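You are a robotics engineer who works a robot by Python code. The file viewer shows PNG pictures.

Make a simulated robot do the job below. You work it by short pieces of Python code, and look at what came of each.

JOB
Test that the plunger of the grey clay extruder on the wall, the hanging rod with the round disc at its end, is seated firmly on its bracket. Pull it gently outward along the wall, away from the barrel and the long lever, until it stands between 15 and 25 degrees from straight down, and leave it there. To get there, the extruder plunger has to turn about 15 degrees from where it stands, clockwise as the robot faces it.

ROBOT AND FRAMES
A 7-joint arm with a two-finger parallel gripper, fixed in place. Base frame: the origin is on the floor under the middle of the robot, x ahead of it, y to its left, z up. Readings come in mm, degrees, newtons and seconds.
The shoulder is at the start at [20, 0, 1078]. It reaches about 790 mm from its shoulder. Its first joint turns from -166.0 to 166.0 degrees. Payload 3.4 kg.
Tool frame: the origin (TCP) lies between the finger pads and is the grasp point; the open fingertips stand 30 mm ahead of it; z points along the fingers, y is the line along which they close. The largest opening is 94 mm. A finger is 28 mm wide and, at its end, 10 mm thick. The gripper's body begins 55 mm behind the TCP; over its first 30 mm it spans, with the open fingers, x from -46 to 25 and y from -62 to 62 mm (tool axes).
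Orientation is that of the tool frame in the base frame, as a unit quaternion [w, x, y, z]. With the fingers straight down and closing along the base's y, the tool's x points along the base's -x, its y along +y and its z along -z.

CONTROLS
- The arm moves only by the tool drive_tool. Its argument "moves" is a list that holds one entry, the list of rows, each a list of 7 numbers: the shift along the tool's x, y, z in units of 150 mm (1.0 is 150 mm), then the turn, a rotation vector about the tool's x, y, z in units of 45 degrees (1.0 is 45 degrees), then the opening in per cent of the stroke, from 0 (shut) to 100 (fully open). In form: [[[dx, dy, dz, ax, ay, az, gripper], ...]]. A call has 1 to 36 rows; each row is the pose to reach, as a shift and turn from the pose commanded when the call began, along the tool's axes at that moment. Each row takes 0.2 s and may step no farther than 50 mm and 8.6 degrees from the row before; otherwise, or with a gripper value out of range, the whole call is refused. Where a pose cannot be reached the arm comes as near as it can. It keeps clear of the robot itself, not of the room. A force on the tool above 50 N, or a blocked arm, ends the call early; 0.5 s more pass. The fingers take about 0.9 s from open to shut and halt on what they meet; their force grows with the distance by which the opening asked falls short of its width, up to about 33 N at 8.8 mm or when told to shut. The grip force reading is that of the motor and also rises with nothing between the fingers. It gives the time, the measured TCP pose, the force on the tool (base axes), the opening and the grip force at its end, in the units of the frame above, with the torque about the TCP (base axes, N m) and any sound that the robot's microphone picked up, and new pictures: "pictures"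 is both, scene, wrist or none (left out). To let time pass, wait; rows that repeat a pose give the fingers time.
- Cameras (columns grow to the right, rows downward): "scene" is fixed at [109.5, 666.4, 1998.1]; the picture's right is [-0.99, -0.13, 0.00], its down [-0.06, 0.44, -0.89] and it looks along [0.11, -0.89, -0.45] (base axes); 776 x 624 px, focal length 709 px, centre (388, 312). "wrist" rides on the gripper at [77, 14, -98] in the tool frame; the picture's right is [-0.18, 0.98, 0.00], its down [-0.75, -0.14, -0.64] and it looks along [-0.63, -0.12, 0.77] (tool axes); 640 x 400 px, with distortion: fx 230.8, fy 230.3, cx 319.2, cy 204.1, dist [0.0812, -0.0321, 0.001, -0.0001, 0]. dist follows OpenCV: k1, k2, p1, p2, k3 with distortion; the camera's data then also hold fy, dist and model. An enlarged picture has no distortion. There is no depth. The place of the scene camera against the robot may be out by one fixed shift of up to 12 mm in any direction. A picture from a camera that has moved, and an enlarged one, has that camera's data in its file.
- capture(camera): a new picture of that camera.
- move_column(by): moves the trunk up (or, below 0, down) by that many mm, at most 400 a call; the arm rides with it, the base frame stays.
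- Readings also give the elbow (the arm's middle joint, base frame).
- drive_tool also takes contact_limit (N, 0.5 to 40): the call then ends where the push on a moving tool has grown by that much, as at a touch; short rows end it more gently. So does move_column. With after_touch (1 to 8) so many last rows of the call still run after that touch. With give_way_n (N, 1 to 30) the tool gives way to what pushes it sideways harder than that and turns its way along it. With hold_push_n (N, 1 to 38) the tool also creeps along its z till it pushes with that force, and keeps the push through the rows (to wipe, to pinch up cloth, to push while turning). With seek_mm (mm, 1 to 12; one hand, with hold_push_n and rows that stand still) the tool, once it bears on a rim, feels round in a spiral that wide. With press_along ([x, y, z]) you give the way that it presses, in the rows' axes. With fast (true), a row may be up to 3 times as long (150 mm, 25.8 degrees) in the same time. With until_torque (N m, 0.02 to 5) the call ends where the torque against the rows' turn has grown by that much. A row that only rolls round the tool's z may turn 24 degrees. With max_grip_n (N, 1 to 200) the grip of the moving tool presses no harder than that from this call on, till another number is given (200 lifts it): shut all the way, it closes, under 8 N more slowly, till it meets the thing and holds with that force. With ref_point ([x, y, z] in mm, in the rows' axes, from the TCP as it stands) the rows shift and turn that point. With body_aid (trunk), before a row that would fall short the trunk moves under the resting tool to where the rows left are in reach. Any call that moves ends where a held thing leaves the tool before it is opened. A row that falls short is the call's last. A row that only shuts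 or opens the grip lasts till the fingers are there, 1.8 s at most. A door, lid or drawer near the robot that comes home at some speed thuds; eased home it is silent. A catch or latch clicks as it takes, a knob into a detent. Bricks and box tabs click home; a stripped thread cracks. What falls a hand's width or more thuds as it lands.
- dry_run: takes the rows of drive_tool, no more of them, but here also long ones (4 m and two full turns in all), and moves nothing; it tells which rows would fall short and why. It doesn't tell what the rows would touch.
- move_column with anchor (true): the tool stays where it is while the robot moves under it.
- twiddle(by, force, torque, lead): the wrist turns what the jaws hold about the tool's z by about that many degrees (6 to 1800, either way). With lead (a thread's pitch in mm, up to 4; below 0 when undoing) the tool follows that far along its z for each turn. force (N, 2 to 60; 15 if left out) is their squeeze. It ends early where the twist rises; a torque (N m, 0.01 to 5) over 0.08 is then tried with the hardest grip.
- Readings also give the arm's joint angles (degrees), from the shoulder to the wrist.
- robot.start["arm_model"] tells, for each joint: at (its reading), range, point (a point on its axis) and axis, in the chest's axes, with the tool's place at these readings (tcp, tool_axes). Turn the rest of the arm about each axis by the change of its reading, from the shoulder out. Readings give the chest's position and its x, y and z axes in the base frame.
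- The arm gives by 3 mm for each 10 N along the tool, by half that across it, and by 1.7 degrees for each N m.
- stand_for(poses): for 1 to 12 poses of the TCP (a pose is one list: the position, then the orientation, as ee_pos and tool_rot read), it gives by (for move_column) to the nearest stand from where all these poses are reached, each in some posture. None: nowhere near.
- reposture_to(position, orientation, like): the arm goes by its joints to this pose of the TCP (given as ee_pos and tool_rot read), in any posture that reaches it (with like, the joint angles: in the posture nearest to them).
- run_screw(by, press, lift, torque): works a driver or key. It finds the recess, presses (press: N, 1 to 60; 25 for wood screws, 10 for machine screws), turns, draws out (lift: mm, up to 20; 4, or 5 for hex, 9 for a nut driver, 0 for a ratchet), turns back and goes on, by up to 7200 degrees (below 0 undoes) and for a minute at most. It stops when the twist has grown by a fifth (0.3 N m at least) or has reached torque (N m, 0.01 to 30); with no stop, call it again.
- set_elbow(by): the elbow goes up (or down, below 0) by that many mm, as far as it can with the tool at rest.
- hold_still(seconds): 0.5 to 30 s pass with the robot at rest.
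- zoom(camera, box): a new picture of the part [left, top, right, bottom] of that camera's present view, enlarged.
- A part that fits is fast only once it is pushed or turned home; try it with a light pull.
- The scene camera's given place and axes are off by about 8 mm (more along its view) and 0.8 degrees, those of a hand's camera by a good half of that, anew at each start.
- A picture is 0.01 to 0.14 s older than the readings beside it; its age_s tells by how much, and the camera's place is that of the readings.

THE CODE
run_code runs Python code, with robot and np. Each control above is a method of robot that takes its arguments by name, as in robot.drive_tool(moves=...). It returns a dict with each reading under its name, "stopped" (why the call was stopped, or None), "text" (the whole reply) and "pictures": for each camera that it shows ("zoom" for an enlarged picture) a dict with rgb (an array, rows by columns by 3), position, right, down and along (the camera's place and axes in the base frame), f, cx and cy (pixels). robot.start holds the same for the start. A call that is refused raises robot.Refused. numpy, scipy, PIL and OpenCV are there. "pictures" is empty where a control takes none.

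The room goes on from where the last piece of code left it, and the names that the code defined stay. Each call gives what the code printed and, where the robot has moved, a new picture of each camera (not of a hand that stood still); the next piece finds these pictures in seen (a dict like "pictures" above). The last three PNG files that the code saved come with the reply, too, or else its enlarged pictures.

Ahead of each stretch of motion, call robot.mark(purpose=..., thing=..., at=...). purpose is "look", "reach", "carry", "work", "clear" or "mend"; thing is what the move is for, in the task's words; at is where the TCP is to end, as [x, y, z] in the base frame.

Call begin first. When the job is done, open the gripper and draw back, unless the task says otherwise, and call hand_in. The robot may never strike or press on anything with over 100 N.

Request:
begin()

```text
The code runs in /workdir/runs/start0.
time: 0.0
ee_pos: [352.2, -0.4, 1271.5]
tool_rot: [-0.001, 0.001, 1.0, 0.0]
wrist_force: [1.9, -0.1, 1.0]
ft_torque: [-0.05, 0.03, 0.01]
width: 94.0
finger_force: 0.0
joint angles: [-30.4, 13.5, -34.4, 65.6, 30.2, 105.2, -32.5]
elbow: [118.0, 33.6, 1384.5]
trunk travel left (down, up): [-197.0, 189.0]
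chest position: [0.7, 1.3, 1077.1]
chest axes: [[1.0, 0.0, -0.0011], [0.0, 1.0, -0.0008], [0.0011, 0.0008, 1.0]]
at 0 s; pictures: scene, wrist
```

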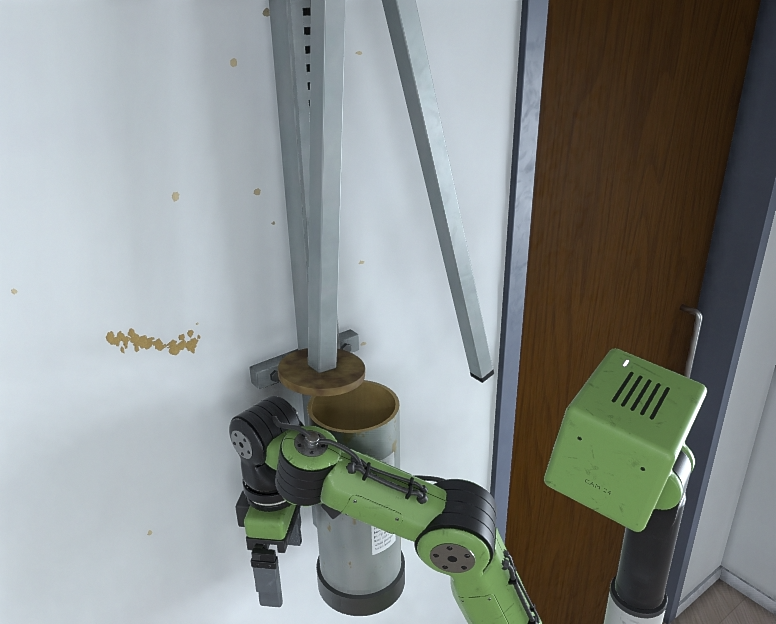

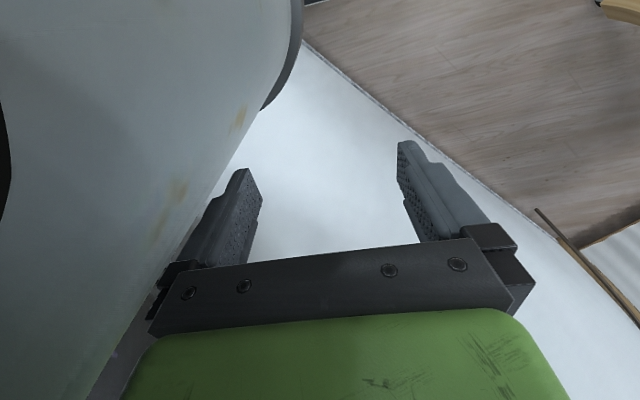

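```python
import json
for k,v in robot.start.items():
    if k=='pictures':
        for c,p in v.items():
            print(c,{a:(b if a!='rgb' else b.shape) for a,b in p.items()})
    else: print(k,v)
from PIL import Image
z1=robot.zoom(camera='scene',box=[220,280,440,460])
z2=robot.zoom(camera='scene',box=[220,0,480,220])
z3=robot.zoom(camera='scene',box=[200,420,460,624])
```

```text
stopped None
text time: 0.0
ee_pos: [352.2, -0.4, 1271.5]
tool_rot: [-0.001, 0.001, 1.0, 0.0]
wrist_force: [1.9, -0.1, 1.0]
ft_torque: [-0.05, 0.03, 0.01]
width: 94.0
finger_force: 0.0
joint angles: [-30.4, 13.5, -34.4, 65.6, 30.2, 105.2, -32.5]
elbow: [118.0, 33.6, 1384.5]
trunk travel left (down, up): [-197.0, 189.0]
chest position: [0.7, 1.3, 1077.1]
chest axes: [[1.0, 0.0, -0.0011], [0.0, 1.0, -0.0008], [0.0011, 0.0008, 1.0]]
time 0.0
ee_pos [352.2, -0.4, 1271.5]
tool_rot [-0.001, 0.001, 1.0, 0.0]
wrist_force [1.9, -0.1, 1.0]
ft_torque [-0.05, 0.03, 0.01]
width 94.0
finger_force 0.0
joint angles [-30.4, 13.5, -34.4, 65.6, 30.2, 105.2, -32.5]
elbow [118.0, 33.6, 1384.5]
trunk travel left (down, up) [-197.0, 189.0]
chest position [0.7, 1.3, 1077.1]
chest axes [[1.0, 0.0, -0.0011], [0.0, 1.0, -0.0008], [0.0011, 0.0008, 1.0]]
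scene {'position': array([ 109.5,  666.4, 1998.1]), 'right': array([-0.9921, -0.1252,  0.    ]), 'down': array([-0.0559,  0.4433, -0.8946]), 'along': array([ 0.112 , -0.8876, -0.4468]), 'f': 708.9, 'cx': 388.0, 'cy': 312.0, 'age_s': 0.092, 'rgb': (624, 776, 3)}
wrist {'position': array([ 273. ,   14.7, 1370.1]), 'right': array([1.836e-01, 9.830e-01, 2.000e-04]), 'down': array([ 0.7539, -0.141 ,  0.6417]), 'along': array([ 0.6308, -0.1177, -0.7669]), 'f': 230.8, 'cx': 319.2, 'cy': 204.1, 'fy': 230.3, 'dist': array([ 0.0812, -0.0321,  0.001 , -0.0001,  0.    ]), 'model': 'radial', 'age_s': 0.115, 'rgb': (400, 640, 3)}
arm_model {'at': [-30.44, 13.49, -34.41, 65.57, 30.18, 105.21, -32.52], 'range': [[-164.0, 164.0], [-84.0, 118.0], [-147.0, 147.0], [2.0, 147.0], [-84.0, 84.0], [-115.0, 115.0], [-172.0, 172.0]], 'point': [[19.0, -0.8, -153.5], [18.8, -0.9, 0.8], [38.1, 10.4, 94.7], [116.9, 34.1, 307.3], [289.6, 34.4, 382.8], [348.0, -2.9, 401.7], [348.1, -2.8, 331.7]], 'axis': [[0.0011, 0.0008, -1.0], [-0.5066, 0.8622, 0.0002], [0.2001, 0.1174, 0.9727], [0.0559, 0.9898, -0.131], [0.2223, -0.1402, -0.9648], [0.5376, 0.8432, 0.0014], [0.0011, 0.0009, -1.0]], 'slides': [False, False, False, False, False, False, False], 'tcp': [348.2, -2.7, 196.7], 'tool_axes': [[-1.0, 0.0, -0.0011], [0.0, 1.0, 0.0009], [0.0011, 0.0009, -1.0]]}
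at 0 s; pictures: 002_zoom.png, 003_zoom.png, 004_zoom.png
```

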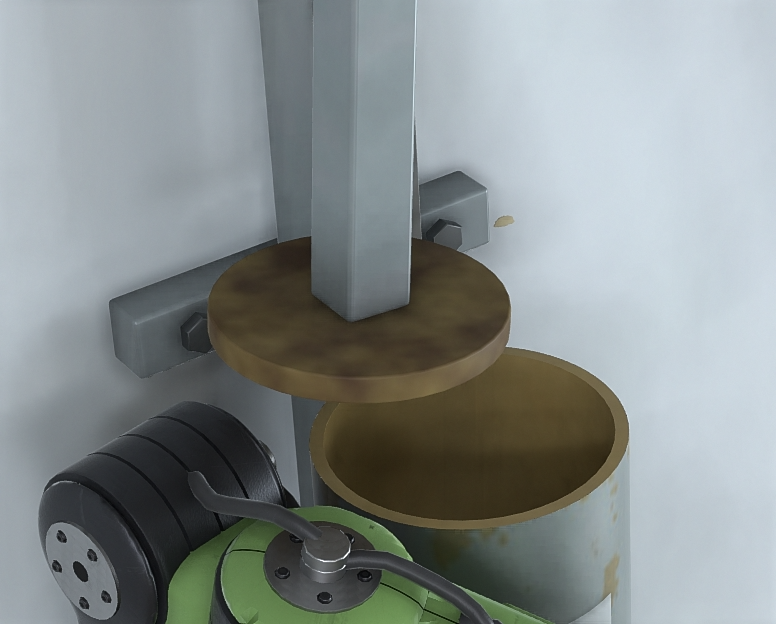

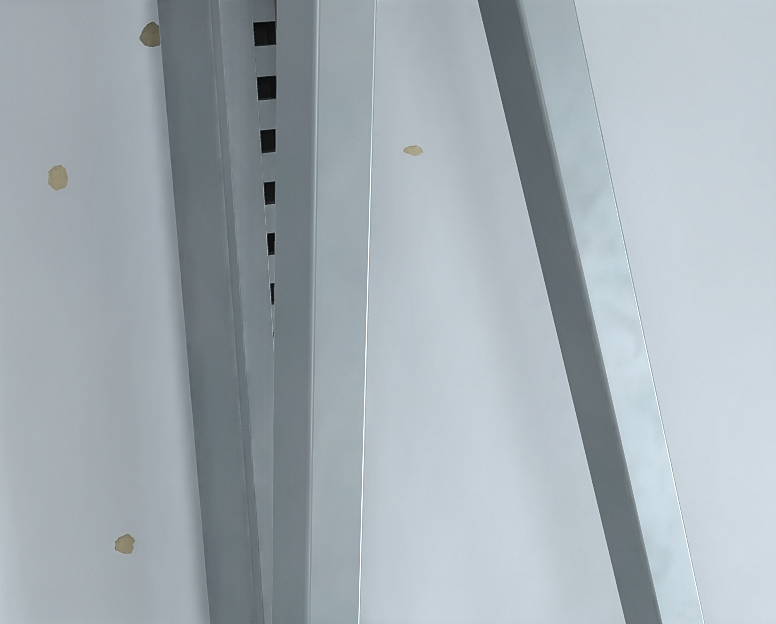

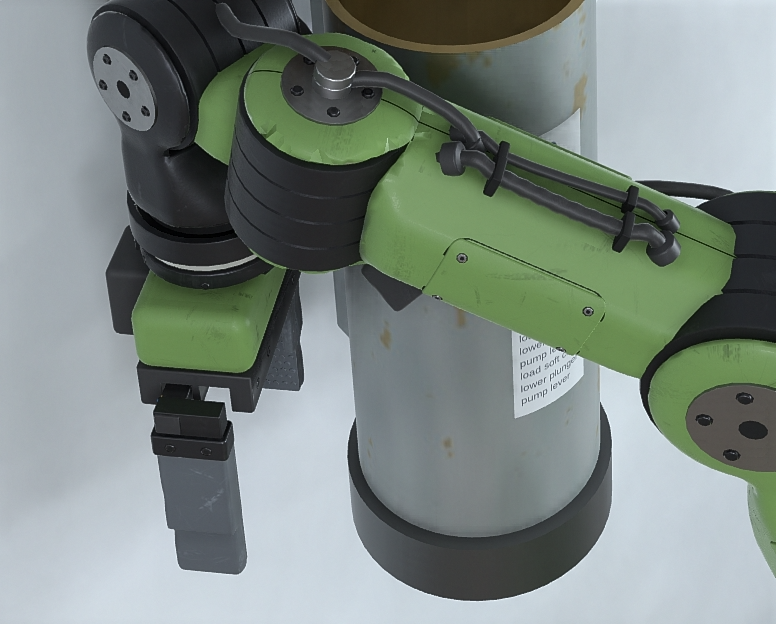

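```python
import cv2
S0=robot.start['pictures']['scene']; W0=robot.start['pictures']['wrist']
def ray(p,u,v):
    if 'dist' in p and p.get('dist') is not None:
        K=np.array([[p['f'],0,p['cx']],[0,p.get('fy',p['f']),p['cy']],[0,0,1]])
        x,y=cv2.undistortPointsIter(np.array([[[u,v]]],float),K,np.array(p['dist'],float),None,None,(3,100,1e-9))[0,0]
    else:
        x=(u-p['cx'])/p['f'];y=(v-p['cy'])/p['f']
    d=x*np.array(p['right'])+y*np.array(p['down'])+np.array(p['along'])
    return np.array(p['position'],float),d/np.linalg.norm(d)
def proj(p,P):
    P=np.atleast_2d(np.array(P,float))-np.array(p['position'])
    c=np.stack([P@p['right'],P@p['down'],P@p['along']],1)
    K=np.array([[p['f'],0,p['cx']],[0,p.get('fy',p['f']),p['cy']],[0,0,1]])
    dist=np.array(p['dist'],float) if p.get('dist') is not None else np.zeros(5)
    return cv2.projectPoints(c,np.zeros(3),np.zeros(3),K,dist)[0][:,0]
def onz(p,u,v,z):
    o,d=ray(p,u,v);return o+d*(z-o[2])/d[2]
for uv in [(305,42),(350,78),(400,119),(450,160),(500,198),(530,220)]:
    print(uv,onz(W0,*uv,0))
Image.fromarray(W0['rgb']).resize((1600,1000),Image.LANCZOS).save('w0.png')
Image.fromarray(S0['rgb']).resize((1552,1248),Image.LANCZOS).save('s0.png')
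print(proj(S0,[[352.2,-0.4,1271.5],[352.2,52,1241.5]]))
print({k:v for k,v in z1['pictures']['zoom'].items() if k!='rgb'})
```

```text
(305, 42) [391.39659211 -76.13856285   0.        ]
(350, 78) [581.41359638 121.3824519    0.        ]
(400, 119) [848.43722698 387.04400216   0.        ]
(450, 160) [1186.08287522  714.45533252    0.        ]
(500, 198) [1584.44754863 1115.45954086    0.        ]
(530, 220) [1862.5876067  1401.48527155    0.        ]
[[269.83536395 568.05479242]
 [260.43170965 616.34247997]]
{'position': array([ 109.5,  666.4, 1998.1]), 'right': array([-0.9921, -0.1252,  0.    ]), 'down': array([-0.0559,  0.4433, -0.8946]), 'along': array([ 0.112 , -0.8876, -0.4468]), 'f': 2457.5, 'cx': 589.1, 'cy': 110.9, 'age_s': 0.092}
at 0 s; pictures: w0.png, s0.png
```

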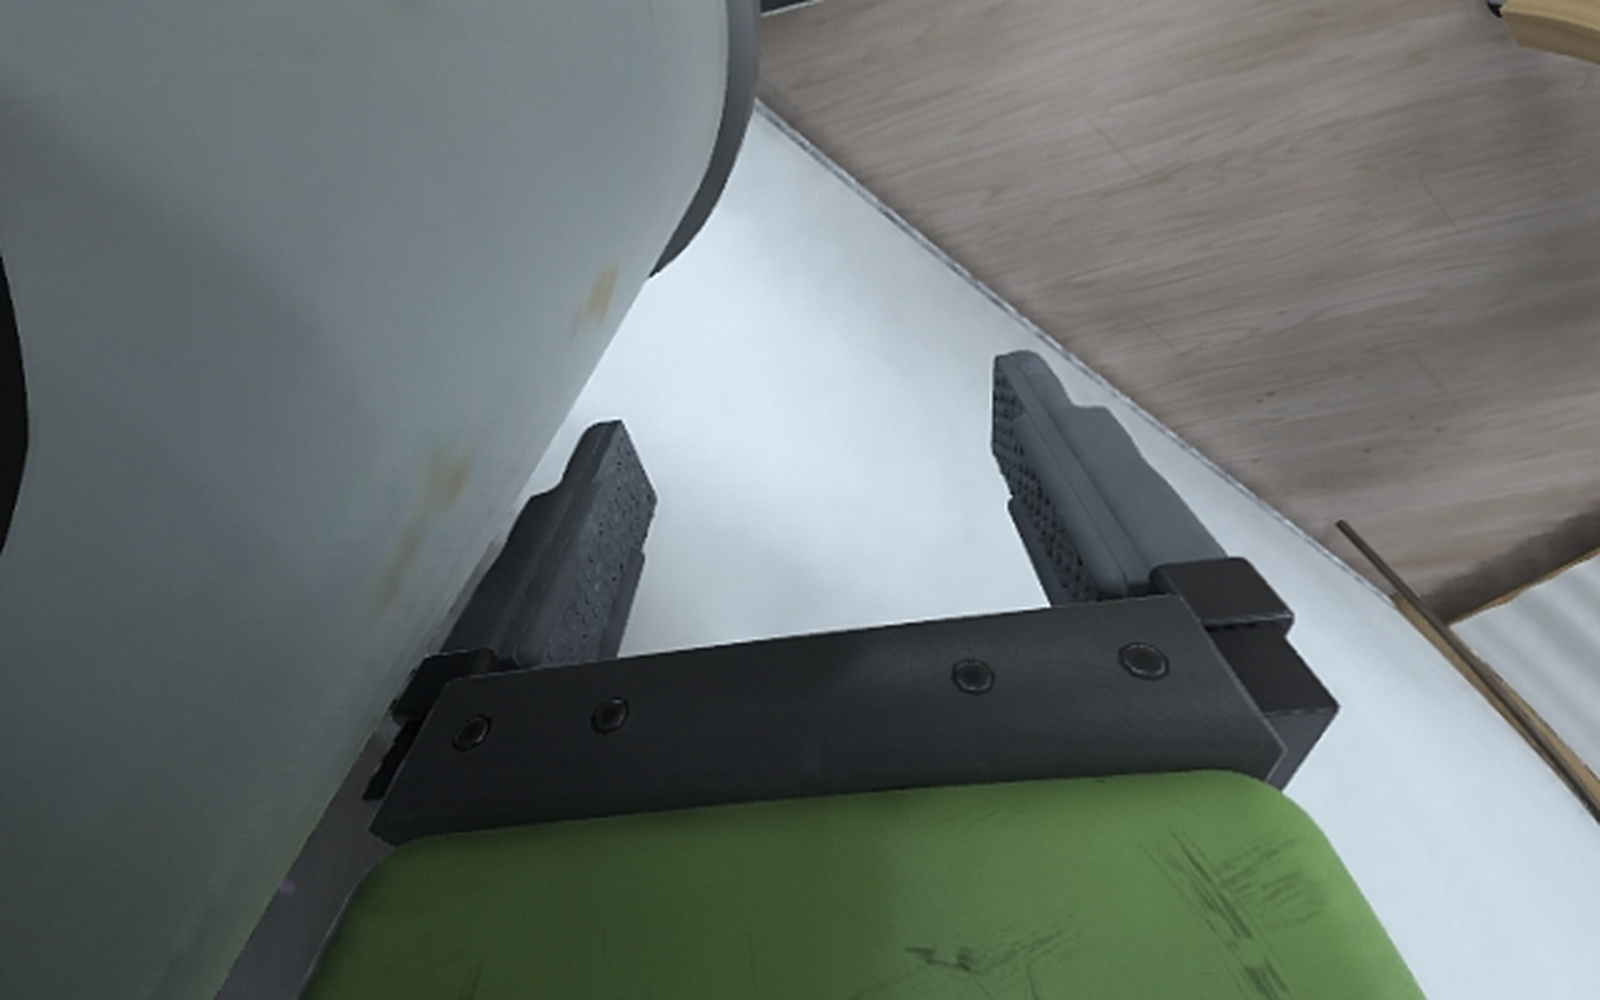

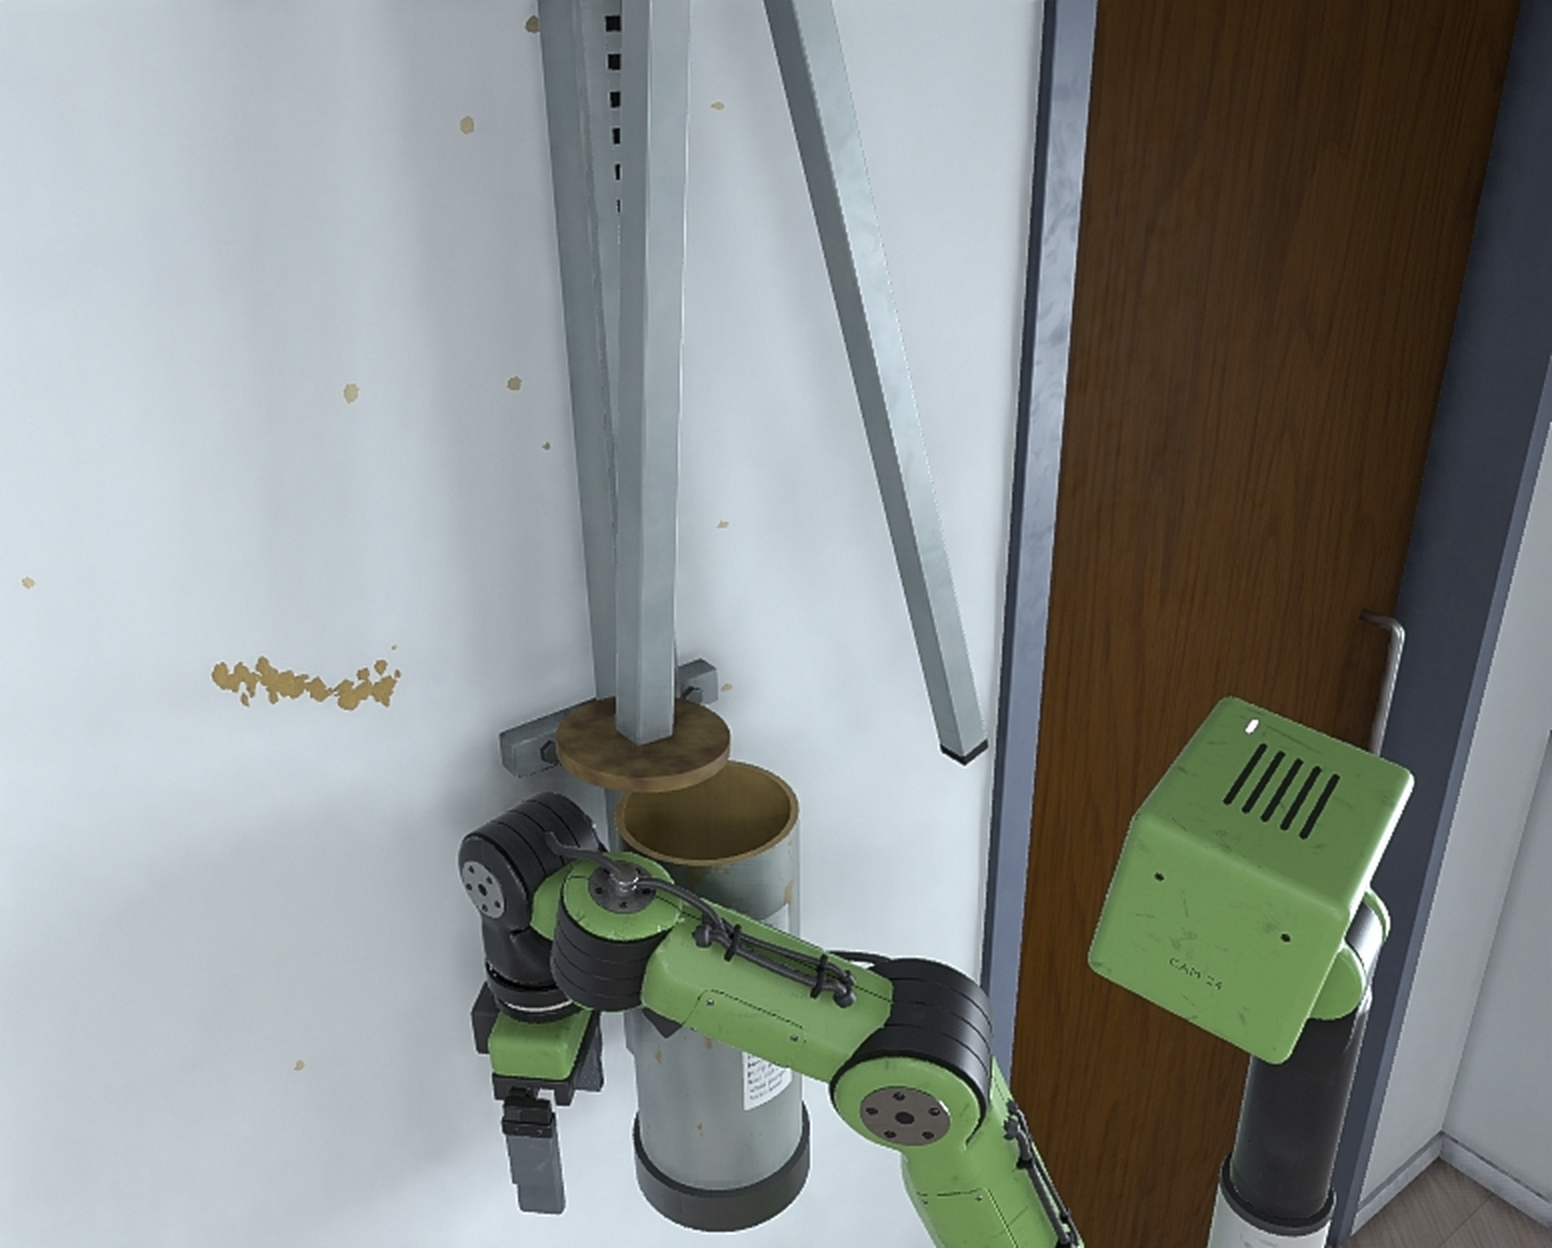

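```python
from scipy.optimize import least_squares
Z1=z1['pictures']['zoom'];Z2=z2['pictures']['zoom'];Z3=z3['pictures']['zoom']
# silhouette points of barrel
sil=[(Z3,349,330,),(Z3,356,440),(Z3,600,400),(Z3,597,60),(Z1,630,480),(W0,640/2.5,290/2.5),(W0,560/2.5,420/2.5),(W0,300/2.5,860/2.5)]
def res(q):
    r=[]
    for p,u,v in sil:
        o,d=ray(p,u,v); d2=d[:2]/np.linalg.norm(d[:2]); w=q[:2]-o[:2]
        r.append(abs(d2[0]*w[1]-d2[1]*w[0])-q[2])
    return r
s=least_squares(res,[240,-100,55]);print(s.x,s.fun)
bx,by,br=s.x
n=np.array([1,-1,0])/2**.5;t=np.array([1,1,0])/2**.5
print('barrel n,t',np.array([bx,by,0])@n,np.array([bx,by,0])@t)
def onplane(p,u,v,dn,n=n):
    o,d=ray(p,u,v);P=o+d*(dn-o@n)/(d@n);return P
def ntz(P):return np.round([P@n,P@t,P[2]],1)
dn=np.array([bx,by,0])@n
print('barrel top',ntz(onplane(Z1,470,437,dn)))
print('disc top centre',ntz(onplane(Z1,360,303,dn)),onplane(Z1,360,303,dn))
for uv in [(362,200),(364,0)]:print(ntz(onplane(Z1,*uv,dn)))
for uv in [(316,620),(321,300),(326,0)]:print(ntz(onplane(Z2,*uv,dn)))
print('lever')
for uv in [(482,375),(440,185),(400,0)]:print(ntz(onplane(S0,*uv,dn)))
zz=onplane(Z1,360,303,dn)[2]
for uv in [(312,293),(351,321),(410,303),(208,315),(510,300)]:print(ntz(onz(Z1,*uv,zz)))
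```

```text
[235.02568724 -23.06296449  53.49222407] [ 0.1217375  -0.10412064  1.96603828 -0.75371747 -1.21064597 -0.0023779
 -0.02566747  0.00875367]
barrel n,t 182.49623578849662 149.88027861243648
barrel top [ 182.5  152.8 1525.6]
disc top centre [ 182.5  193.8 1593.7] [ 266.11158514    8.02293341 1593.71059567]
[ 182.5  191.3 1630.2]
[ 182.5  187.3 1697.4]
[ 182.5  182.2 1763.5]
[ 182.5  175.  1873.5]
[ 182.5  168.9 1964.6]
lever
[ 182.5  -61.3 1487.6]
[ 182.5   27.7 1770.4]
[ 182.5   87.  1962.2]
[ 197.2  202.6 1593.7]
[ 175.   202.1 1593.7]
[ 172.7  181.3 1593.7]
[ 205.8  235.8 1593.7]
[ 154.7  155.  1593.7]
at 0 s; pictures: none, as the robot has not moved
```

```python
from scipy.spatial.transform import Rotation as Rot
AM=robot.start['arm_model']
def fk(q,chest=None,cax=None):
    chest=np.array(robot.start['chest position'] if chest is None else chest,float)
    cax=np.array(robot.start['chest axes'] if cax is None else cax,float).T
    R=np.eye(3);p=np.zeros(3);pts=[];axs=[]
    for i in range(7):
        a=np.array(AM['axis'][i]);a=a/np.linalg.norm(a);c=np.array(AM['point'][i])
        pts.append(R@c+p);axs.append(R@a)
        Ri=Rot.from_rotvec(a*np.radians(q[i]-AM['at'][i])).as_matrix()
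        p=p+R@(c-Ri@c);R=R@Ri
    tcp=R@np.array(AM['tcp'])+p;T=R@np.array(AM['tool_axes']).T
    return cax@tcp+chest,cax@T,np.array(pts)@cax.T+chest,np.array(axs)@cax.T
tcp,T,pts,axs=fk(AM['at']);print(tcp,T,pts,proj(S0,pts),sep='\n')
za=robot.zoom(camera='scene',box=[220,490,380,619])
zb=robot.zoom(camera='scene',box=[520,330,776,624])
zc=robot.zoom(camera='wrist',box=[100,0,420,250])
```

```text
[ 3.49116370e+02 -1.24264000e+00  1.27341914e+03]
[[-1.00000121e+00  9.90000000e-07  0.00000000e+00]
 [-8.80000000e-07  1.00000072e+00  1.00000000e-04]
 [ 0.00000000e+00  1.00000000e-04 -1.00000193e+00]]
[[ 1.95311500e+01  3.77200000e-01  9.23579740e+02]
 [ 1.95008800e+01  4.00640000e-01  1.07788004e+03]
 [ 3.89041700e+01  1.17757600e+01  1.17174977e+03]
 [ 1.17938030e+02  3.56458400e+01  1.38424413e+03]
 [ 2.90721080e+02  3.60062400e+01  1.45955392e+03]
 [ 3.49141870e+02 -1.27864000e+00  1.47841952e+03]
 [ 3.49164870e+02 -1.23464000e+00  1.40841933e+03]]
[[503.33135337 760.2791841 ]
 [511.36700862 692.82400445]
 [502.34245367 652.78038607]
 [447.93206844 540.41594488]
 [300.85025842 478.06634024]
 [259.68574985 441.45701259]
 [264.20312011 487.17157778]]
at 0 s; pictures: 005_zoom.png, 006_zoom.png, 007_zoom.png
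```

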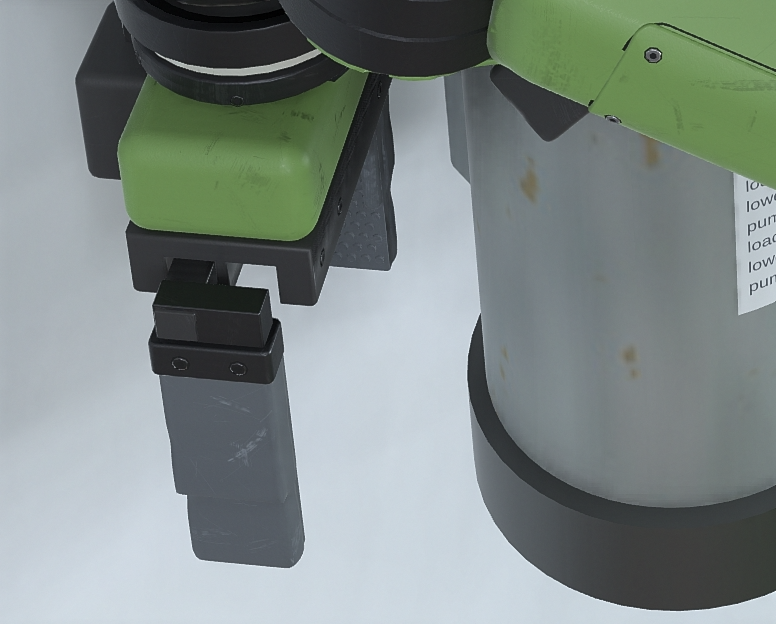

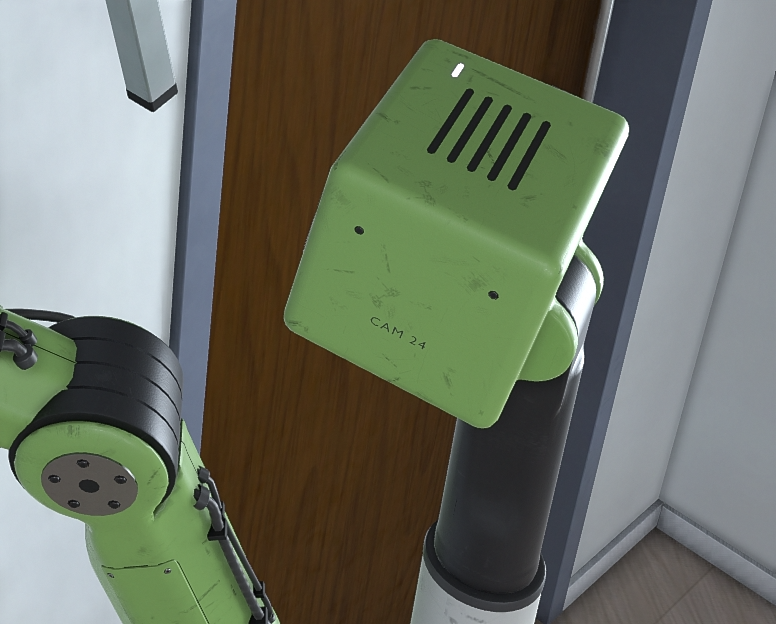

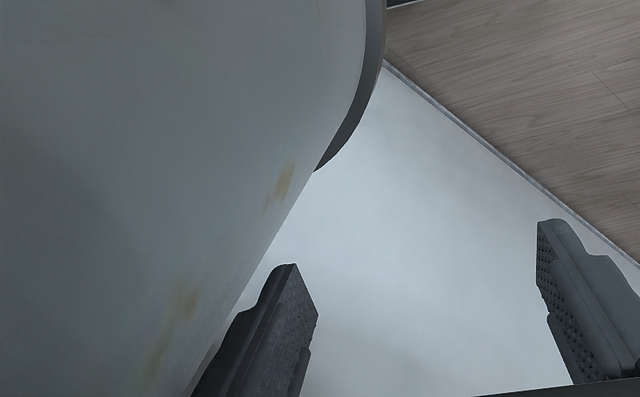

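```python
from scipy.ndimage import map_coordinates, gaussian_filter1d
def edge(p,a,b,w=4,N=60,sign=0):
    img=p['rgb'].astype(float);a=np.array(a,float);b=np.array(b,float)
    d=(b-a)/np.linalg.norm(b-a);m=np.array([d[1],-d[0]]);s=np.arange(-w,w+.01,.1);out=[]
    for f in np.linspace(0,1,N):
        c=a+f*(b-a);pr=0
        for k in(-1,0,1):
            P=c+k*d+s[:,None]*m
            pr=pr+np.stack([map_coordinates(img[...,ch],[P[:,1],P[:,0]],order=1,mode='nearest') for ch in range(3)],1)
        g=gaussian_filter1d(pr,6,axis=0,order=1)
        g=np.linalg.norm(g,axis=1) if sign==0 else sign*g.sum(1)
        out.append(c+s[g.argmax()]*m)
    out=np.array(out);keep=np.ones(N,bool)
    for it in range(4):
        c=out[keep].mean(0);v=np.linalg.svd(out[keep]-c)[2];e=(out-c)@v[1];keep=abs(e)<max(2*e[keep].std(),.15)
    A=c+v[0]*((a-c)@v[0]);B=c+v[0]*((b-c)@v[0])
    return A,B,e[keep].std()
def lnorm(p,A,B):
    nn=np.cross(ray(p,*A)[1],ray(p,*B)[1]);return nn/np.linalg.norm(nn)
VL=[edge(S0,(270,20),(297,340)),edge(S0,(521,5),(491,480)),edge(S0,(548,5),(506,530)),edge(S0,(773,185),(678,605)),edge(S0,(759,5),(700,300))]
for A,B,e in VL:print(A,B,e,np.degrees(lnorm(S0,A,B)[2]))
ZA=za['pictures']['zoom']
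def adj(p,x):
    R=Rot.from_rotvec(np.radians(x[:3])).as_matrix();q=dict(p)
    for k in('right','down','along'):q[k]=R@np.array(p[k])
    q['position']=np.array(p['position'])+x[3:6];return q
feat=[(ZA,(245,563),(352.2,56.6,1241.5)),(ZA,(390,270),(339,-47.4,1241.5))]
def rs(x):
    r=list(x[:3]/.6)+list(x[3:6]/8)
    for A,B,e in VL[:4]:r.append(np.degrees(lnorm(adj(S0,x),A,B)[2])/.05)
    for p,uv,P in feat:r+=list((proj(adj(p,x),P)[0]-uv)/5)
    return r
s=least_squares(rs,np.zeros(6));XS=s.x;print(XS,s.fun.round(1))
Sc,Z1c,Z2c,Z3c,ZAc=[adj(p,XS) for p in(S0,Z1,Z2,Z3,ZA)]
ZC=zc['pictures']['zoom']
sil=[(Z3c,349,330,),(Z3c,356,440),(Z3c,600,400),(Z3c,597,60),(Z1c,630,480),(W0,640/2.5,290/2.5),(W0,560/2.5,420/2.5),(W0,300/2.5,860/2.5)]
s=least_squares(res,[250,-60,55]);print(s.x,s.fun)
def tri(obs):
    A=np.zeros((3,3));b=np.zeros(3)
    for p,u,v in obs:
        o,d=ray(p,u,v);M=np.eye(3)-np.outer(d,d);A+=M;b+=M@o
    P=np.linalg.solve(A,b);return P,[np.linalg.norm(np.cross(P-ray(*o)[0],ray(*o)[1])) for o in obs]
print(tri([(ZAc,529,180),(ZC,185,300)]),tri([(ZAc,503,355),(ZC,283,180)]))
A,B,e=edge(ZC,(390,66),(630,256),w=5);print(A,B,e,onz(ZC,*A,0),onz(ZC,*B,0))
# wall bracket top back edge -> wall direction
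a=onz(Z1c,108,301,1500);b=onz(Z1c,460,171,1500);print(a,b,np.degrees(np.arctan2(*(a-b)[1::-1])))
```

```text
[269.8538055   20.01242386] [297.04655367 339.99604379] 0.12223999970927855 -0.9718350499607128
[521.44190089   5.02884091] [490.44500664 479.96377805] 0.1383233675201388 -0.7371962895934815
[547.72880376   4.97813371] [505.4006881  529.95167805] 0.1237718656865266 -0.7241172149973889
[771.66151739 184.7070902 ] [679.60874672 605.35205365] 1.613659220307549 -1.4295736570804545
[759.03739221   5.00770773] [698.30221991 299.65003342] 0.12524651371543158 -0.49207375148618643
[ -0.59188848  -0.95176078   0.25939479  -2.57267792  18.18798253
 -23.54887334] [-1.  -1.6  0.4 -0.3  2.3 -2.9 -4.5  4.8  5.4 -6.6  0.2 -0.7 -0.2  1.5]
[253.61797133 -49.5242136   57.35016464] [-0.32610764  0.33275851 -0.03649297  0.0647625  -0.028572    0.04203505
 -0.24369941  0.19531596]
(array([ 285.59396206,   -2.97677956, 1336.80027459]), [np.float64(9.122166592778427), np.float64(9.122166592778525)]) (array([ 310.09404717,  -43.05719088, 1221.0807397 ]), [np.float64(5.044097327630314), np.float64(5.044097327630161)])
[391.11913969  64.60603602] [629.80921879 256.23763086] 0.05627219546036403 [397.0147205  -67.17647775   0.        ] [ 1.21877399e+03  7.58008191e+02 -2.27373675e-13]
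[ 403.68895881 -102.07150385 1500.        ] [ 288.06452334 -223.44827117 1500.        ] 46.39037117554325
at 0 s; pictures: none, as the robot has not moved
```

```python
VL2=[VL[i] for i in(0,1,2,4)]
def rs(x):
    r=list(x[:3]/.8)+list(x[3:6]/8)
    for A,B,e in VL2:r.append(np.degrees(lnorm(adj(S0,x),A,B)[2])/.02)
    for p,uv,P in feat:r+=list((proj(adj(p,x),P)[0]-uv)/5)
    return r
s=least_squares(rs,np.zeros(6));XS=s.x;print(XS,s.fun.round(1))
Sc,Z1c,Z2c,Z3c,ZAc=[adj(p,XS) for p in(S0,Z1,Z2,Z3,ZA)]
sil=[(Z3c,349,330,),(Z3c,356,440),(Z3c,600,400),(Z3c,597,60),(Z1c,630,480),(W0,640/2.5,290/2.5),(W0,560/2.5,420/2.5),(W0,300/2.5,860/2.5)]
s=least_squares(res,[250,-60,55]);print(s.x,s.fun.round(1));bx,by,br=s.x
print(tri([(ZAc,529,180),(ZC,185,300)]),tri([(ZAc,503,355),(ZC,283,180)]))
a=onz(Z1c,108,301,1500);b=onz(Z1c,460,171,1500);print(a,b,np.degrees(np.arctan2(*(a-b)[1::-1])))
dn=np.array([bx,by,0])@n;print('barrel n,t',dn,np.array([bx,by,0])@t)
print('barrel top',ntz(onplane(Z1c,470,437,dn)))
print('disc top centre',ntz(onplane(Z1c,360,303,dn)),onplane(Z1c,360,303,dn))
for uv in [(362,200),(364,0)]:print(ntz(onplane(Z1c,*uv,dn)))
for uv in [(316,620),(321,300),(326,0)]:print(ntz(onplane(Z2c,*uv,dn)))
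print('lever')
for uv in [(482,375),(440,185),(400,0)]:print(ntz(onplane(Sc,*uv,dn)))
zz=onplane(Z1c,360,303,dn)[2]
for uv in [(312,293),(351,321),(410,303),(208,315),(510,300)]:print(ntz(onz(Z1c,*uv,zz)))
```

```text
[ 0.79413928 -0.78047261  0.21487226 -0.48574734  2.01164565 -5.32333884] [ 1.  -1.   0.3 -0.1  0.3 -0.7 -0.1  0.4 -0.3 -0.1  0.3 -0.4 -0.4  0.6]
[253.2652551  -49.22279362  57.41117933] [-0.4  0.5 -0.   0.1 -0.   0.  -0.2  0.2]
(array([ 282.86756564,    2.34474356, 1343.45217189]), [np.float64(8.470747791441402), np.float64(8.47074779144137)]) (array([ 310.57760575,  -44.02723382, 1218.16102057]), [np.float64(5.382912957618673), np.float64(5.382912957618649)])
[ 402.90831269 -104.25156091 1500.        ] [ 286.64594578 -220.49970565 1500.        ] 44.996495338024815
barrel n,t 213.89135047517348 144.27980815944593
barrel top [ 213.9  144.1 1486.2]
disc top centre [ 213.9  186.  1558.8] [ 282.73720166  -19.75084705 1558.76258872]
[ 213.9  182.5 1597.2]
[ 213.9  176.9 1668. ]
[ 213.9  170.2 1737.7]
[ 213.9  160.4 1853.6]
[ 213.9  152.1 1949.6]
lever
[ 213.9  -80.  1442.5]
[ 213.9    7.7 1742. ]
[ 213.9   66.1 1945.4]
[ 229.6  195.1 1558.8]
[ 206.2  194.5 1558.8]
[ 203.3  172.9 1558.8]
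[ 239.5  229.7 1558.8]
[ 183.7  145.6 1558.8]
at 0 s; pictures: none, as the robot has not moved
```

```python
ez=np.array([0,0,1.])
def P3(a,b,c):return a*n+b*t+c*ez
def q2R(q):return Rot.from_quat([q[1],q[2],q[3],q[0]]).as_matrix()
def R2q(R):
    q=Rot.from_matrix(R).as_quat();return [q[3],q[0],q[1],q[2]]
piv=P3(215,144.2,2041)
def grasp(th,L,back=0,pitch=0,piv=piv):
    d=np.sin(np.radians(th))*t-np.cos(np.radians(th))*ez
    R=np.stack([d,np.cross(n,d),n],1)
    R=R@Rot.from_euler('y',-pitch,degrees=True).as_matrix()
    return piv+L*d-back*R[:,2],R
def rows(poses,p0,R0):
    return [[*(R0.T@(p-p0)/150),*(np.degrees(Rot.from_matrix(R0.T@R).as_rotvec())/45),g] for p,R,g in poses]
def tolist(r):return [[[float(x) for x in a] for a in r]]
p0=np.array(robot.start['ee_pos']);R0=q2R(robot.start['tool_rot'])
for L in (430,410):
  for pitch in(0,15):
    ps=[grasp(5,L,80,pitch),grasp(5,L,0,pitch),grasp(20,L,0,pitch),grasp(20,L,90,pitch)]
    print(L,pitch,ps[1][0].round(),ps[1][1][:,2].round(2),robot.stand_for(poses=[[*map(float,p),*map(float,R2q(R))] for p,R in ps])['text'])
    Rm=R0@Rot.from_euler('y',-50,degrees=True).as_matrix()
    r=robot.dry_run(moves=tolist(rows([(p0+[0,90,10],R0,100),(np.array([330,130,1480.]),Rm,80)]+[(p,R,60) for p,R in ps],p0,R0)))
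    print(r)
```

```text
430 0 [ 280.  -24. 1613.] [ 0.71 -0.71  0.  ] by: None
{'stopped': None, 'text': 'would fall short: row 5, 6 (row 5: the arm is stretched; short by 70.0 mm and 10.0 degrees; the last pose is in reach with the trunk moved by 150.0 mm; with body_aid the robot looks for a place from which the rows are in reach)', 'would fall short': 'row 5, 6 (row 5: the arm is stretched; short by 70.0 mm and 10.0 degrees; the last pose is in reach with the trunk moved by 150.0 mm; with body_aid the robot looks for a place from which the rows are in reach)', 'pictures': {}}
430 15 [ 280.  -24. 1613.] [ 0.67 -0.7   0.26] by: None
{'stopped': None, 'text': 'would fall short: row 3, 4, 5, 6 (row 3: joint 4, 5 at its end (1 is at the shoulder); short by 55.0 mm and 22.0 degrees; another posture of the arm reaches the last pose; with body_aid the robot looks for a place from which the rows are in reach)', 'would fall short': 'row 3, 4, 5, 6 (row 3: joint 4, 5 at its end (1 is at the shoulder); short by 55.0 mm and 22.0 degrees; another posture of the arm reaches the last pose; with body_aid the robot looks for a place from which the rows are in reach)', 'pictures': {}}
410 0 [ 279.  -25. 1633.] [ 0.71 -0.71  0.  ] by: None
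{'stopped': None, 'text': "would fall short: row 3, 4, 5, 6 (row 3: the arm would meet the robot's body; short by 87.0 mm and 26.0 degrees; the last pose is in reach with the trunk moved by 150.0 mm; with body_aid the robot looks for a place from which the rows are in reach)", 'would fall short': "row 3, 4, 5, 6 (row 3: the arm would meet the robot's body; short by 87.0 mm and 26.0 degrees; the last pose is in reach with the trunk moved by 150.0 mm; with body_aid the robot looks for a place from which the rows are in reach)", 'pictures': {}}
410 15 [ 279.  -25. 1633.] [ 0.67 -0.7   0.26] by: None
{'stopped': None, 'text': 'would fall short: row 3, 5, 6 (row 3: joint 4, 5 at its end (1 is at the shoulder); short by 10.0 mm and 4.0 degrees; the last pose is in reach with the trunk moved by 100.0 mm; with body_aid the robot looks for a place from which the rows are in reach)', 'would fall short': 'row 3, 5, 6 (row 3: joint 4, 5 at its end (1 is at the shoulder); short by 10.0 mm and 4.0 degrees; the last pose is in reach with the trunk moved by 100.0 mm; with body_aid the robot looks for a place from which the rows are in reach)', 'pictures': {}}
at 0 s; pictures: scene, wrist
```

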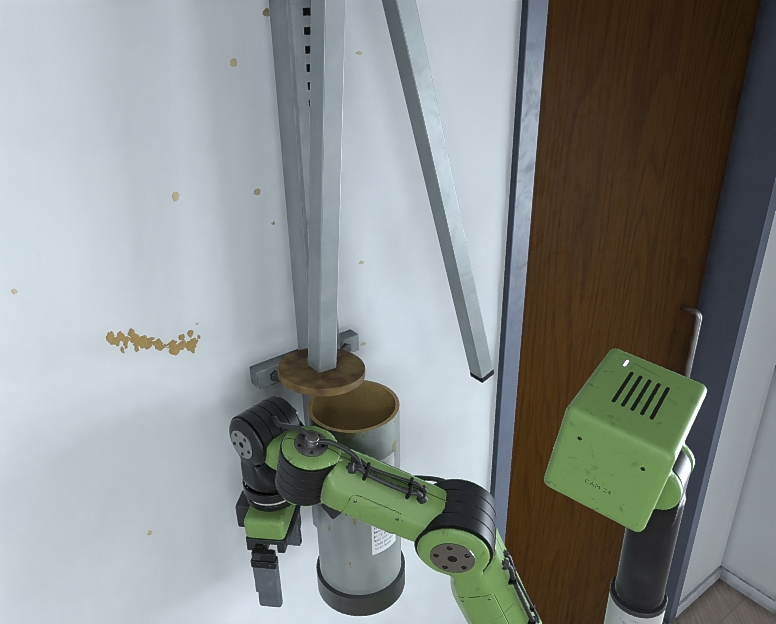

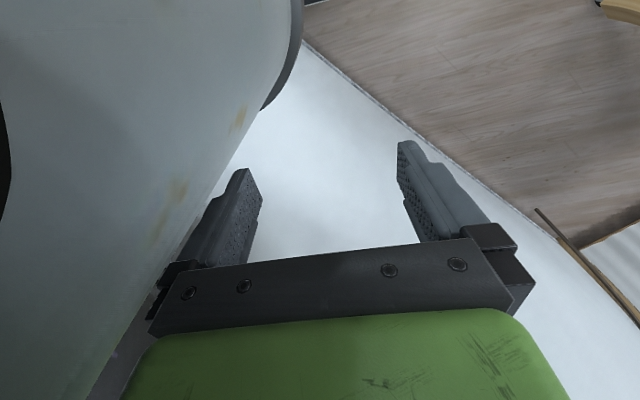

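```python
lo,hi=np.array(AM['range']).T
ch0=np.array(robot.start['chest position'])
AX=np.array(AM['axis']);AX/=np.linalg.norm(AX,axis=1)[:,None];PT=np.array(AM['point']);AT=np.array(AM['at'])
KS=[np.array([[0,-a[2],a[1]],[a[2],0,-a[0]],[-a[1],a[0],0]]) for a in AX]
CAX=np.array(robot.start['chest axes']).T;TA=np.array(AM['tool_axes']).T;TC=np.array(AM['tcp'])
def fk(q,h=0):
    R=CAX.copy();p=ch0+h*ez;pts=[];axs=[]
    for i in range(7):
        c=PT[i];pts.append(R@c+p);axs.append(R@AX[i]);a=np.radians(q[i]-AT[i])
        Ri=np.eye(3)+np.sin(a)*KS[i]+(1-np.cos(a))*KS[i]@KS[i]
        p=p+R@(c-Ri@c);R=R@Ri
    return R@TC+p,R@TA,np.array(pts),np.array(axs)
def ik(p,R,q,h=0,it=60):
    q=np.array(q,float)
    for k in range(it):
        c,T,pts,axs=fk(q,h)
        e=np.r_[(p-c)/300,Rot.from_matrix(R@T.T).as_rotvec()]
        if np.linalg.norm(e)<1e-3:break
        J=np.vstack([np.cross(axs,c-pts).T/300,axs.T])
        for _ in range(3):
            dq=np.degrees(J.T@np.linalg.solve(J@J.T+1e-3*np.eye(6),e))
            bad=((q<=lo)&(dq<0))|((q>=hi)&(dq>0))
            if not bad.any():break
            J[:,bad]=0
        dq*=min(1,15/max(abs(dq).max(),1e-9));q=np.clip(q+dq,lo,hi)
    return q,np.linalg.norm(e)
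np.set_printoptions(suppress=True,linewidth=200,precision=2)
rng=np.random.default_rng(0)
def fam(p,R,h,N=25):
    out=[]
    for k in range(N):
        q,e=ik(p,R,lo+(hi-lo)*rng.uniform(.15,.85,7),h)
        if e<2e-3:out.append((min((q-lo).min(),(hi-q).min()),q,fk(q,h)[2][3]))
    return sorted(out,key=lambda a:-a[0])
for h in(60,150):
  for pitch in(0,20):
    for nm,a in dict(pre=(5,420,70),g=(5,420,0),end=(20,420,0),out=(20,420,80)).items():
        p,R=grasp(*a,pitch);f=fam(p,R,h)
        print(h,pitch,nm,len(f),robot.stand_for(poses=[[*map(float,p),*map(float,R2q(R))]])['text'])
        for m,q,el in f[:3]:print('     ',round(m),q.round(),el.round())
```

```text
60 0 pre 16 by: None
      45 [ 62. -37.  45.  64.  39.  58.  -2.] [ -40.  167. 1409.]
      44 [ 64. -40.  38.  67.  23.  59.   9.] [ -44.  176. 1403.]
      43 [ 65. -41.  34.  68.  12.  59.  16.] [ -43.  181. 1399.]
60 0 g 18 by: 100.0
      51 [ 66. -33.  43.  69.  24.  50.   9.] [ -20.  150. 1422.]
      51 [ 67. -33.  42.  70.  22.  50.  10.] [ -20.  152. 1421.]
      49 [ 69. -35.  38.  71.  13.  50.  16.] [ -18.  158. 1418.]
60 0 end 23 by: 100.0
      27 [109. -31.  70.  29.   9.  74.  41.] [ 101.  139. 1419.]
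      27 [ -71.   31. -110.   29.    9.   74.   41.] [ 102.  139. 1419.]
      26 [110. -32.  72.  28.  13.  75.  37.] [ 106.  139. 1418.]
60 0 out 22 by: 100.0
      12 [ -73.   31. -115.   14.   -0.   91.   48.] [  94.  140. 1420.]
      12 [107. -31.  65.  14.  -0.  91.  48.] [  94.  141. 1420.]
      12 [ -73.   31. -115.   14.   -0.   91.   48.] [  94.  141. 1420.]
60 20 pre 18 by: None
      34 [ 57. -50.  40.  98.  28.  22.  18.] [ -87.  204. 1366.]
      30 [ 63. -54.  34.  98.  15.  24.  23.] [ -73.  226. 1351.]
      25 [ 74. -59.  24.  99.  -6.  24.  32.] [ -39.  253. 1331.]
60 20 g 13 by: 100.0
      43 [ 54. -34.  48.  91.  41.  13.  10.] [ -56.  146. 1417.]
      41 [ 67. -43.  39.  93.  18.  18.  21.] [ -38.  192. 1393.]
      39 [ 70. -45.  36.  93.  12.  18.  24.] [ -31.  201. 1387.]
60 20 end 22 by: 100.0
      41 [ 97. -43.  63.  59.  27.  41.  37.] [  74.  202. 1385.]
      41 [ 97. -43.  63.  59.  26.  41.  37.] [  74.  203. 1384.]
      39 [ 97. -45.  57.  60.  18.  42.  43.] [  76.  208. 1380.]
60 20 out 16 by: 100.0
      35 [ 86. -49.  62.  62.  37.  46.  31.] [  35.  234. 1362.]
      35 [ 86. -49.  61.  63.  35.  46.  32.] [  35.  235. 1361.]
      34 [ 87. -50.  59.  64.  32.  46.  34.] [  35.  237. 1359.]
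150 0 pre 19 by: None
      38 [ 47. -46.  45.  96.  38.  41.  12.] [-109.  174. 1469.]
      33 [ 53. -51.  38.  97.  22.  43.  19.] [-104.  198. 1453.]
      30 [ 59. -54.  31.  98.   7.  44.  25.] [ -92.  218. 1440.]
150 0 g 18 by: 100.0
      42 [ 56. -42.  39.  99.  22.  33.  20.] [ -72.  177. 1483.]
      40 [ 58. -44.  38.  99.  18.  33.  21.] [ -69.  184. 1479.]
      39 [ 60. -45.  36. 100.  13.  34.  23.] [ -65.  191. 1476.]
150 0 end 20 by: 100.0
      46 [ 79. -38.  67.  73.  33.  45.  34.] [  15.  192. 1489.]
      45 [ 79. -39.  65.  74.  29.  46.  36.] [  15.  196. 1486.]
      43 [ 79. -36.  73.  72.  41.  44.  28.] [  17.  184. 1494.]
150 0 out 15 by: 100.0
      40 [ 73. -44.  66.  68.  43.  55.  26.] [ -11.  213. 1470.]
      37 [ 73. -47.  57.  71.  27.  57.  36.] [ -16.  222. 1461.]
      36 [ 74. -48.  54.  72.  21.  58.  40.] [ -16.  226. 1457.]
150 20 pre 21 by: None
      23 [ 57. -61.  42. 120.  22.  13.  32.] [-108.  239. 1406.]
      15 [ 69. -69.  30. 120.  -0.  14.  35.] [ -67.  279. 1369.]
      13 [ 74. -71.  25. 120.  -8.  14.  36.] [ -50.  288. 1360.]
150 20 g 18 by: 100.0
      31 [ 61. -49.  44. 116.  26.   4.  29.] [ -70.  208. 1460.]
      31 [ 61. -49.  44. 116.  26.   4.  30.] [ -69.  209. 1459.]
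      23 [ 81. -61.  29. 116.  -8.   5.  37.] [  -4.  268. 1408.]
150 20 end 17 by: 100.0
      38 [ 82. -44.  75.  86.  46.  22.  39.] [  22.  218. 1467.]
      33 [ 85. -51.  63.  88.  29.  26.  48.] [  28.  243. 1443.]
      33 [ 81. -41.  79.  85.  51.  21.  37.] [  22.  210. 1474.]
150 20 out 19 by: 100.0
      33 [ 74. -51.  74.  88.  51.  31.  39.] [ -18.  246. 1436.]
      27 [-103.   60. -120.   91.   31.   35.   48.] [ -13.  269. 1405.]
      19 [ 80. -65.  51.  92.  16.  37.  55.] [  -2.  283. 1384.]
at 0 s; pictures: scene, wrist
```

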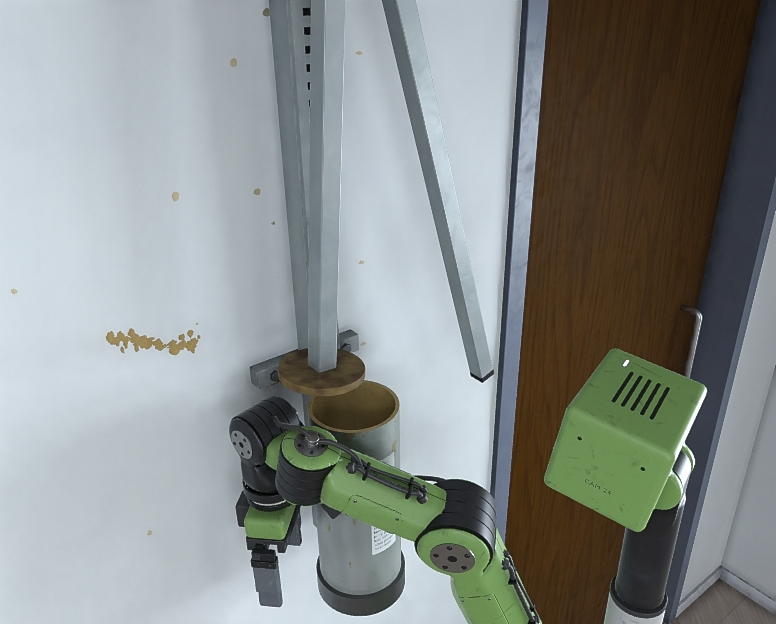

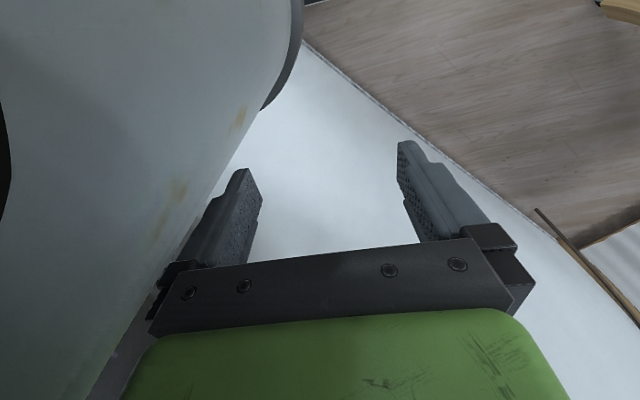

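```python
from scipy.interpolate import CubicSpline, PchipInterpolator
from scipy.spatial.transform import RotationSpline
def path(wps,step=35,ang=6.5,ease=True):
    P=np.array([w[0] for w in wps]);Rs=Rot.from_matrix([w[1] for w in wps]);G=[w[2] for w in wps]
    d=[max(np.linalg.norm(P[i+1]-P[i])/step,np.degrees((Rs[i].inv()*Rs[i+1]).magnitude())/ang) for i in range(len(P)-1)]
    s=np.r_[0,np.cumsum(d)];N=int(np.ceil(s[-1]))+(2 if ease else 0)
    v=np.ones(N)
    if ease and N>=4:v[0]=v[-1]=.35;v[1]=v[-2]=.72
    u=np.cumsum(v)/v.sum()*s[-1]
    cs=CubicSpline(s,P,bc_type='natural');rsp=RotationSpline(s,Rs)
    return [(cs(x),rsp(x).as_matrix(),float(np.interp(x,s,G))) for x in u]
def ori(pitch,yaw):return Rot.from_euler('z',yaw,degrees=True).as_matrix()@R0@Rot.from_euler('y',-pitch,degrees=True).as_matrix()
print(ori(90,-45),grasp(0,420)[1])
for h in(60,80,100,120,140):
  for L in(425,):
    pg,Rg=grasp(5,L)
    pA=P3(145,305,pg[2]+5-h)
    st1=path([(p0,R0,100),(np.array([352,75,1285.]),ori(8,0),100),(np.array([350,130,1390.]),ori(45,-15),90),(pA,Rg,80)],step=45,ang=8,ease=False)
    rest=[(P3(150,250,pg[2]+3),Rg),(P3(158,200,pg[2]),Rg),(P3(180,186,pg[2]),Rg),(pg,Rg)]+[grasp(a,L) for a in(10,15,20,22)]+[grasp(20,L,40),grasp(20,L,100)]
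    ps=st1+[(p-h*ez,R,80) for p,R in rest]
    r=robot.dry_run(moves=tolist(rows(ps,p0,R0)));print(h,L,len(st1),r['text'])
```

```text
[[-0.    0.71  0.71]
 [ 0.    0.71 -0.71]
 [-1.   -0.   -0.  ]] [[ 0.    0.71  0.71]
 [ 0.    0.71 -0.71]
 [-1.    0.    0.  ]]
60 425 14 would fall short: row 17, 18, 22 (row 17: the arm would meet the robot's body; short by 14.0 mm and 0.0 degrees; another posture of the arm reaches the last pose; with body_aid the robot looks for a place from which the rows are in reach)
80 425 14 would fall short: row 16, 17, 18, 19 (row 16: the arm would meet the robot's body; short by 24.0 mm and 0.0 degrees; another posture of the arm reaches the last pose; with body_aid the robot looks for a place from which the rows are in reach)
100 425 14 would fall short: row 16, 17, 18, 19 (row 16: the arm would meet the robot's body; short by 50.0 mm and 0.0 degrees; another posture of the arm reaches the last pose; with body_aid the robot looks for a place from which the rows are in reach)
120 425 14 would fall short: row 15, 16, 17, 18, 19, 20 (row 15: the arm would meet the robot's body; short by 36.0 mm and 0.0 degrees; another posture of the arm reaches the last pose; with body_aid the robot looks for a place from which the rows are in reach)
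140 425 14 would fall short: row 15, 16, 17, 18, 19, 20 (row 15: the arm would meet the robot's body; short by 55.0 mm and 0.0 degrees; another posture of the arm reaches the last pose; with body_aid the robot looks for a place from which the rows are in reach)
at 0 s; pictures: scene, wrist
```

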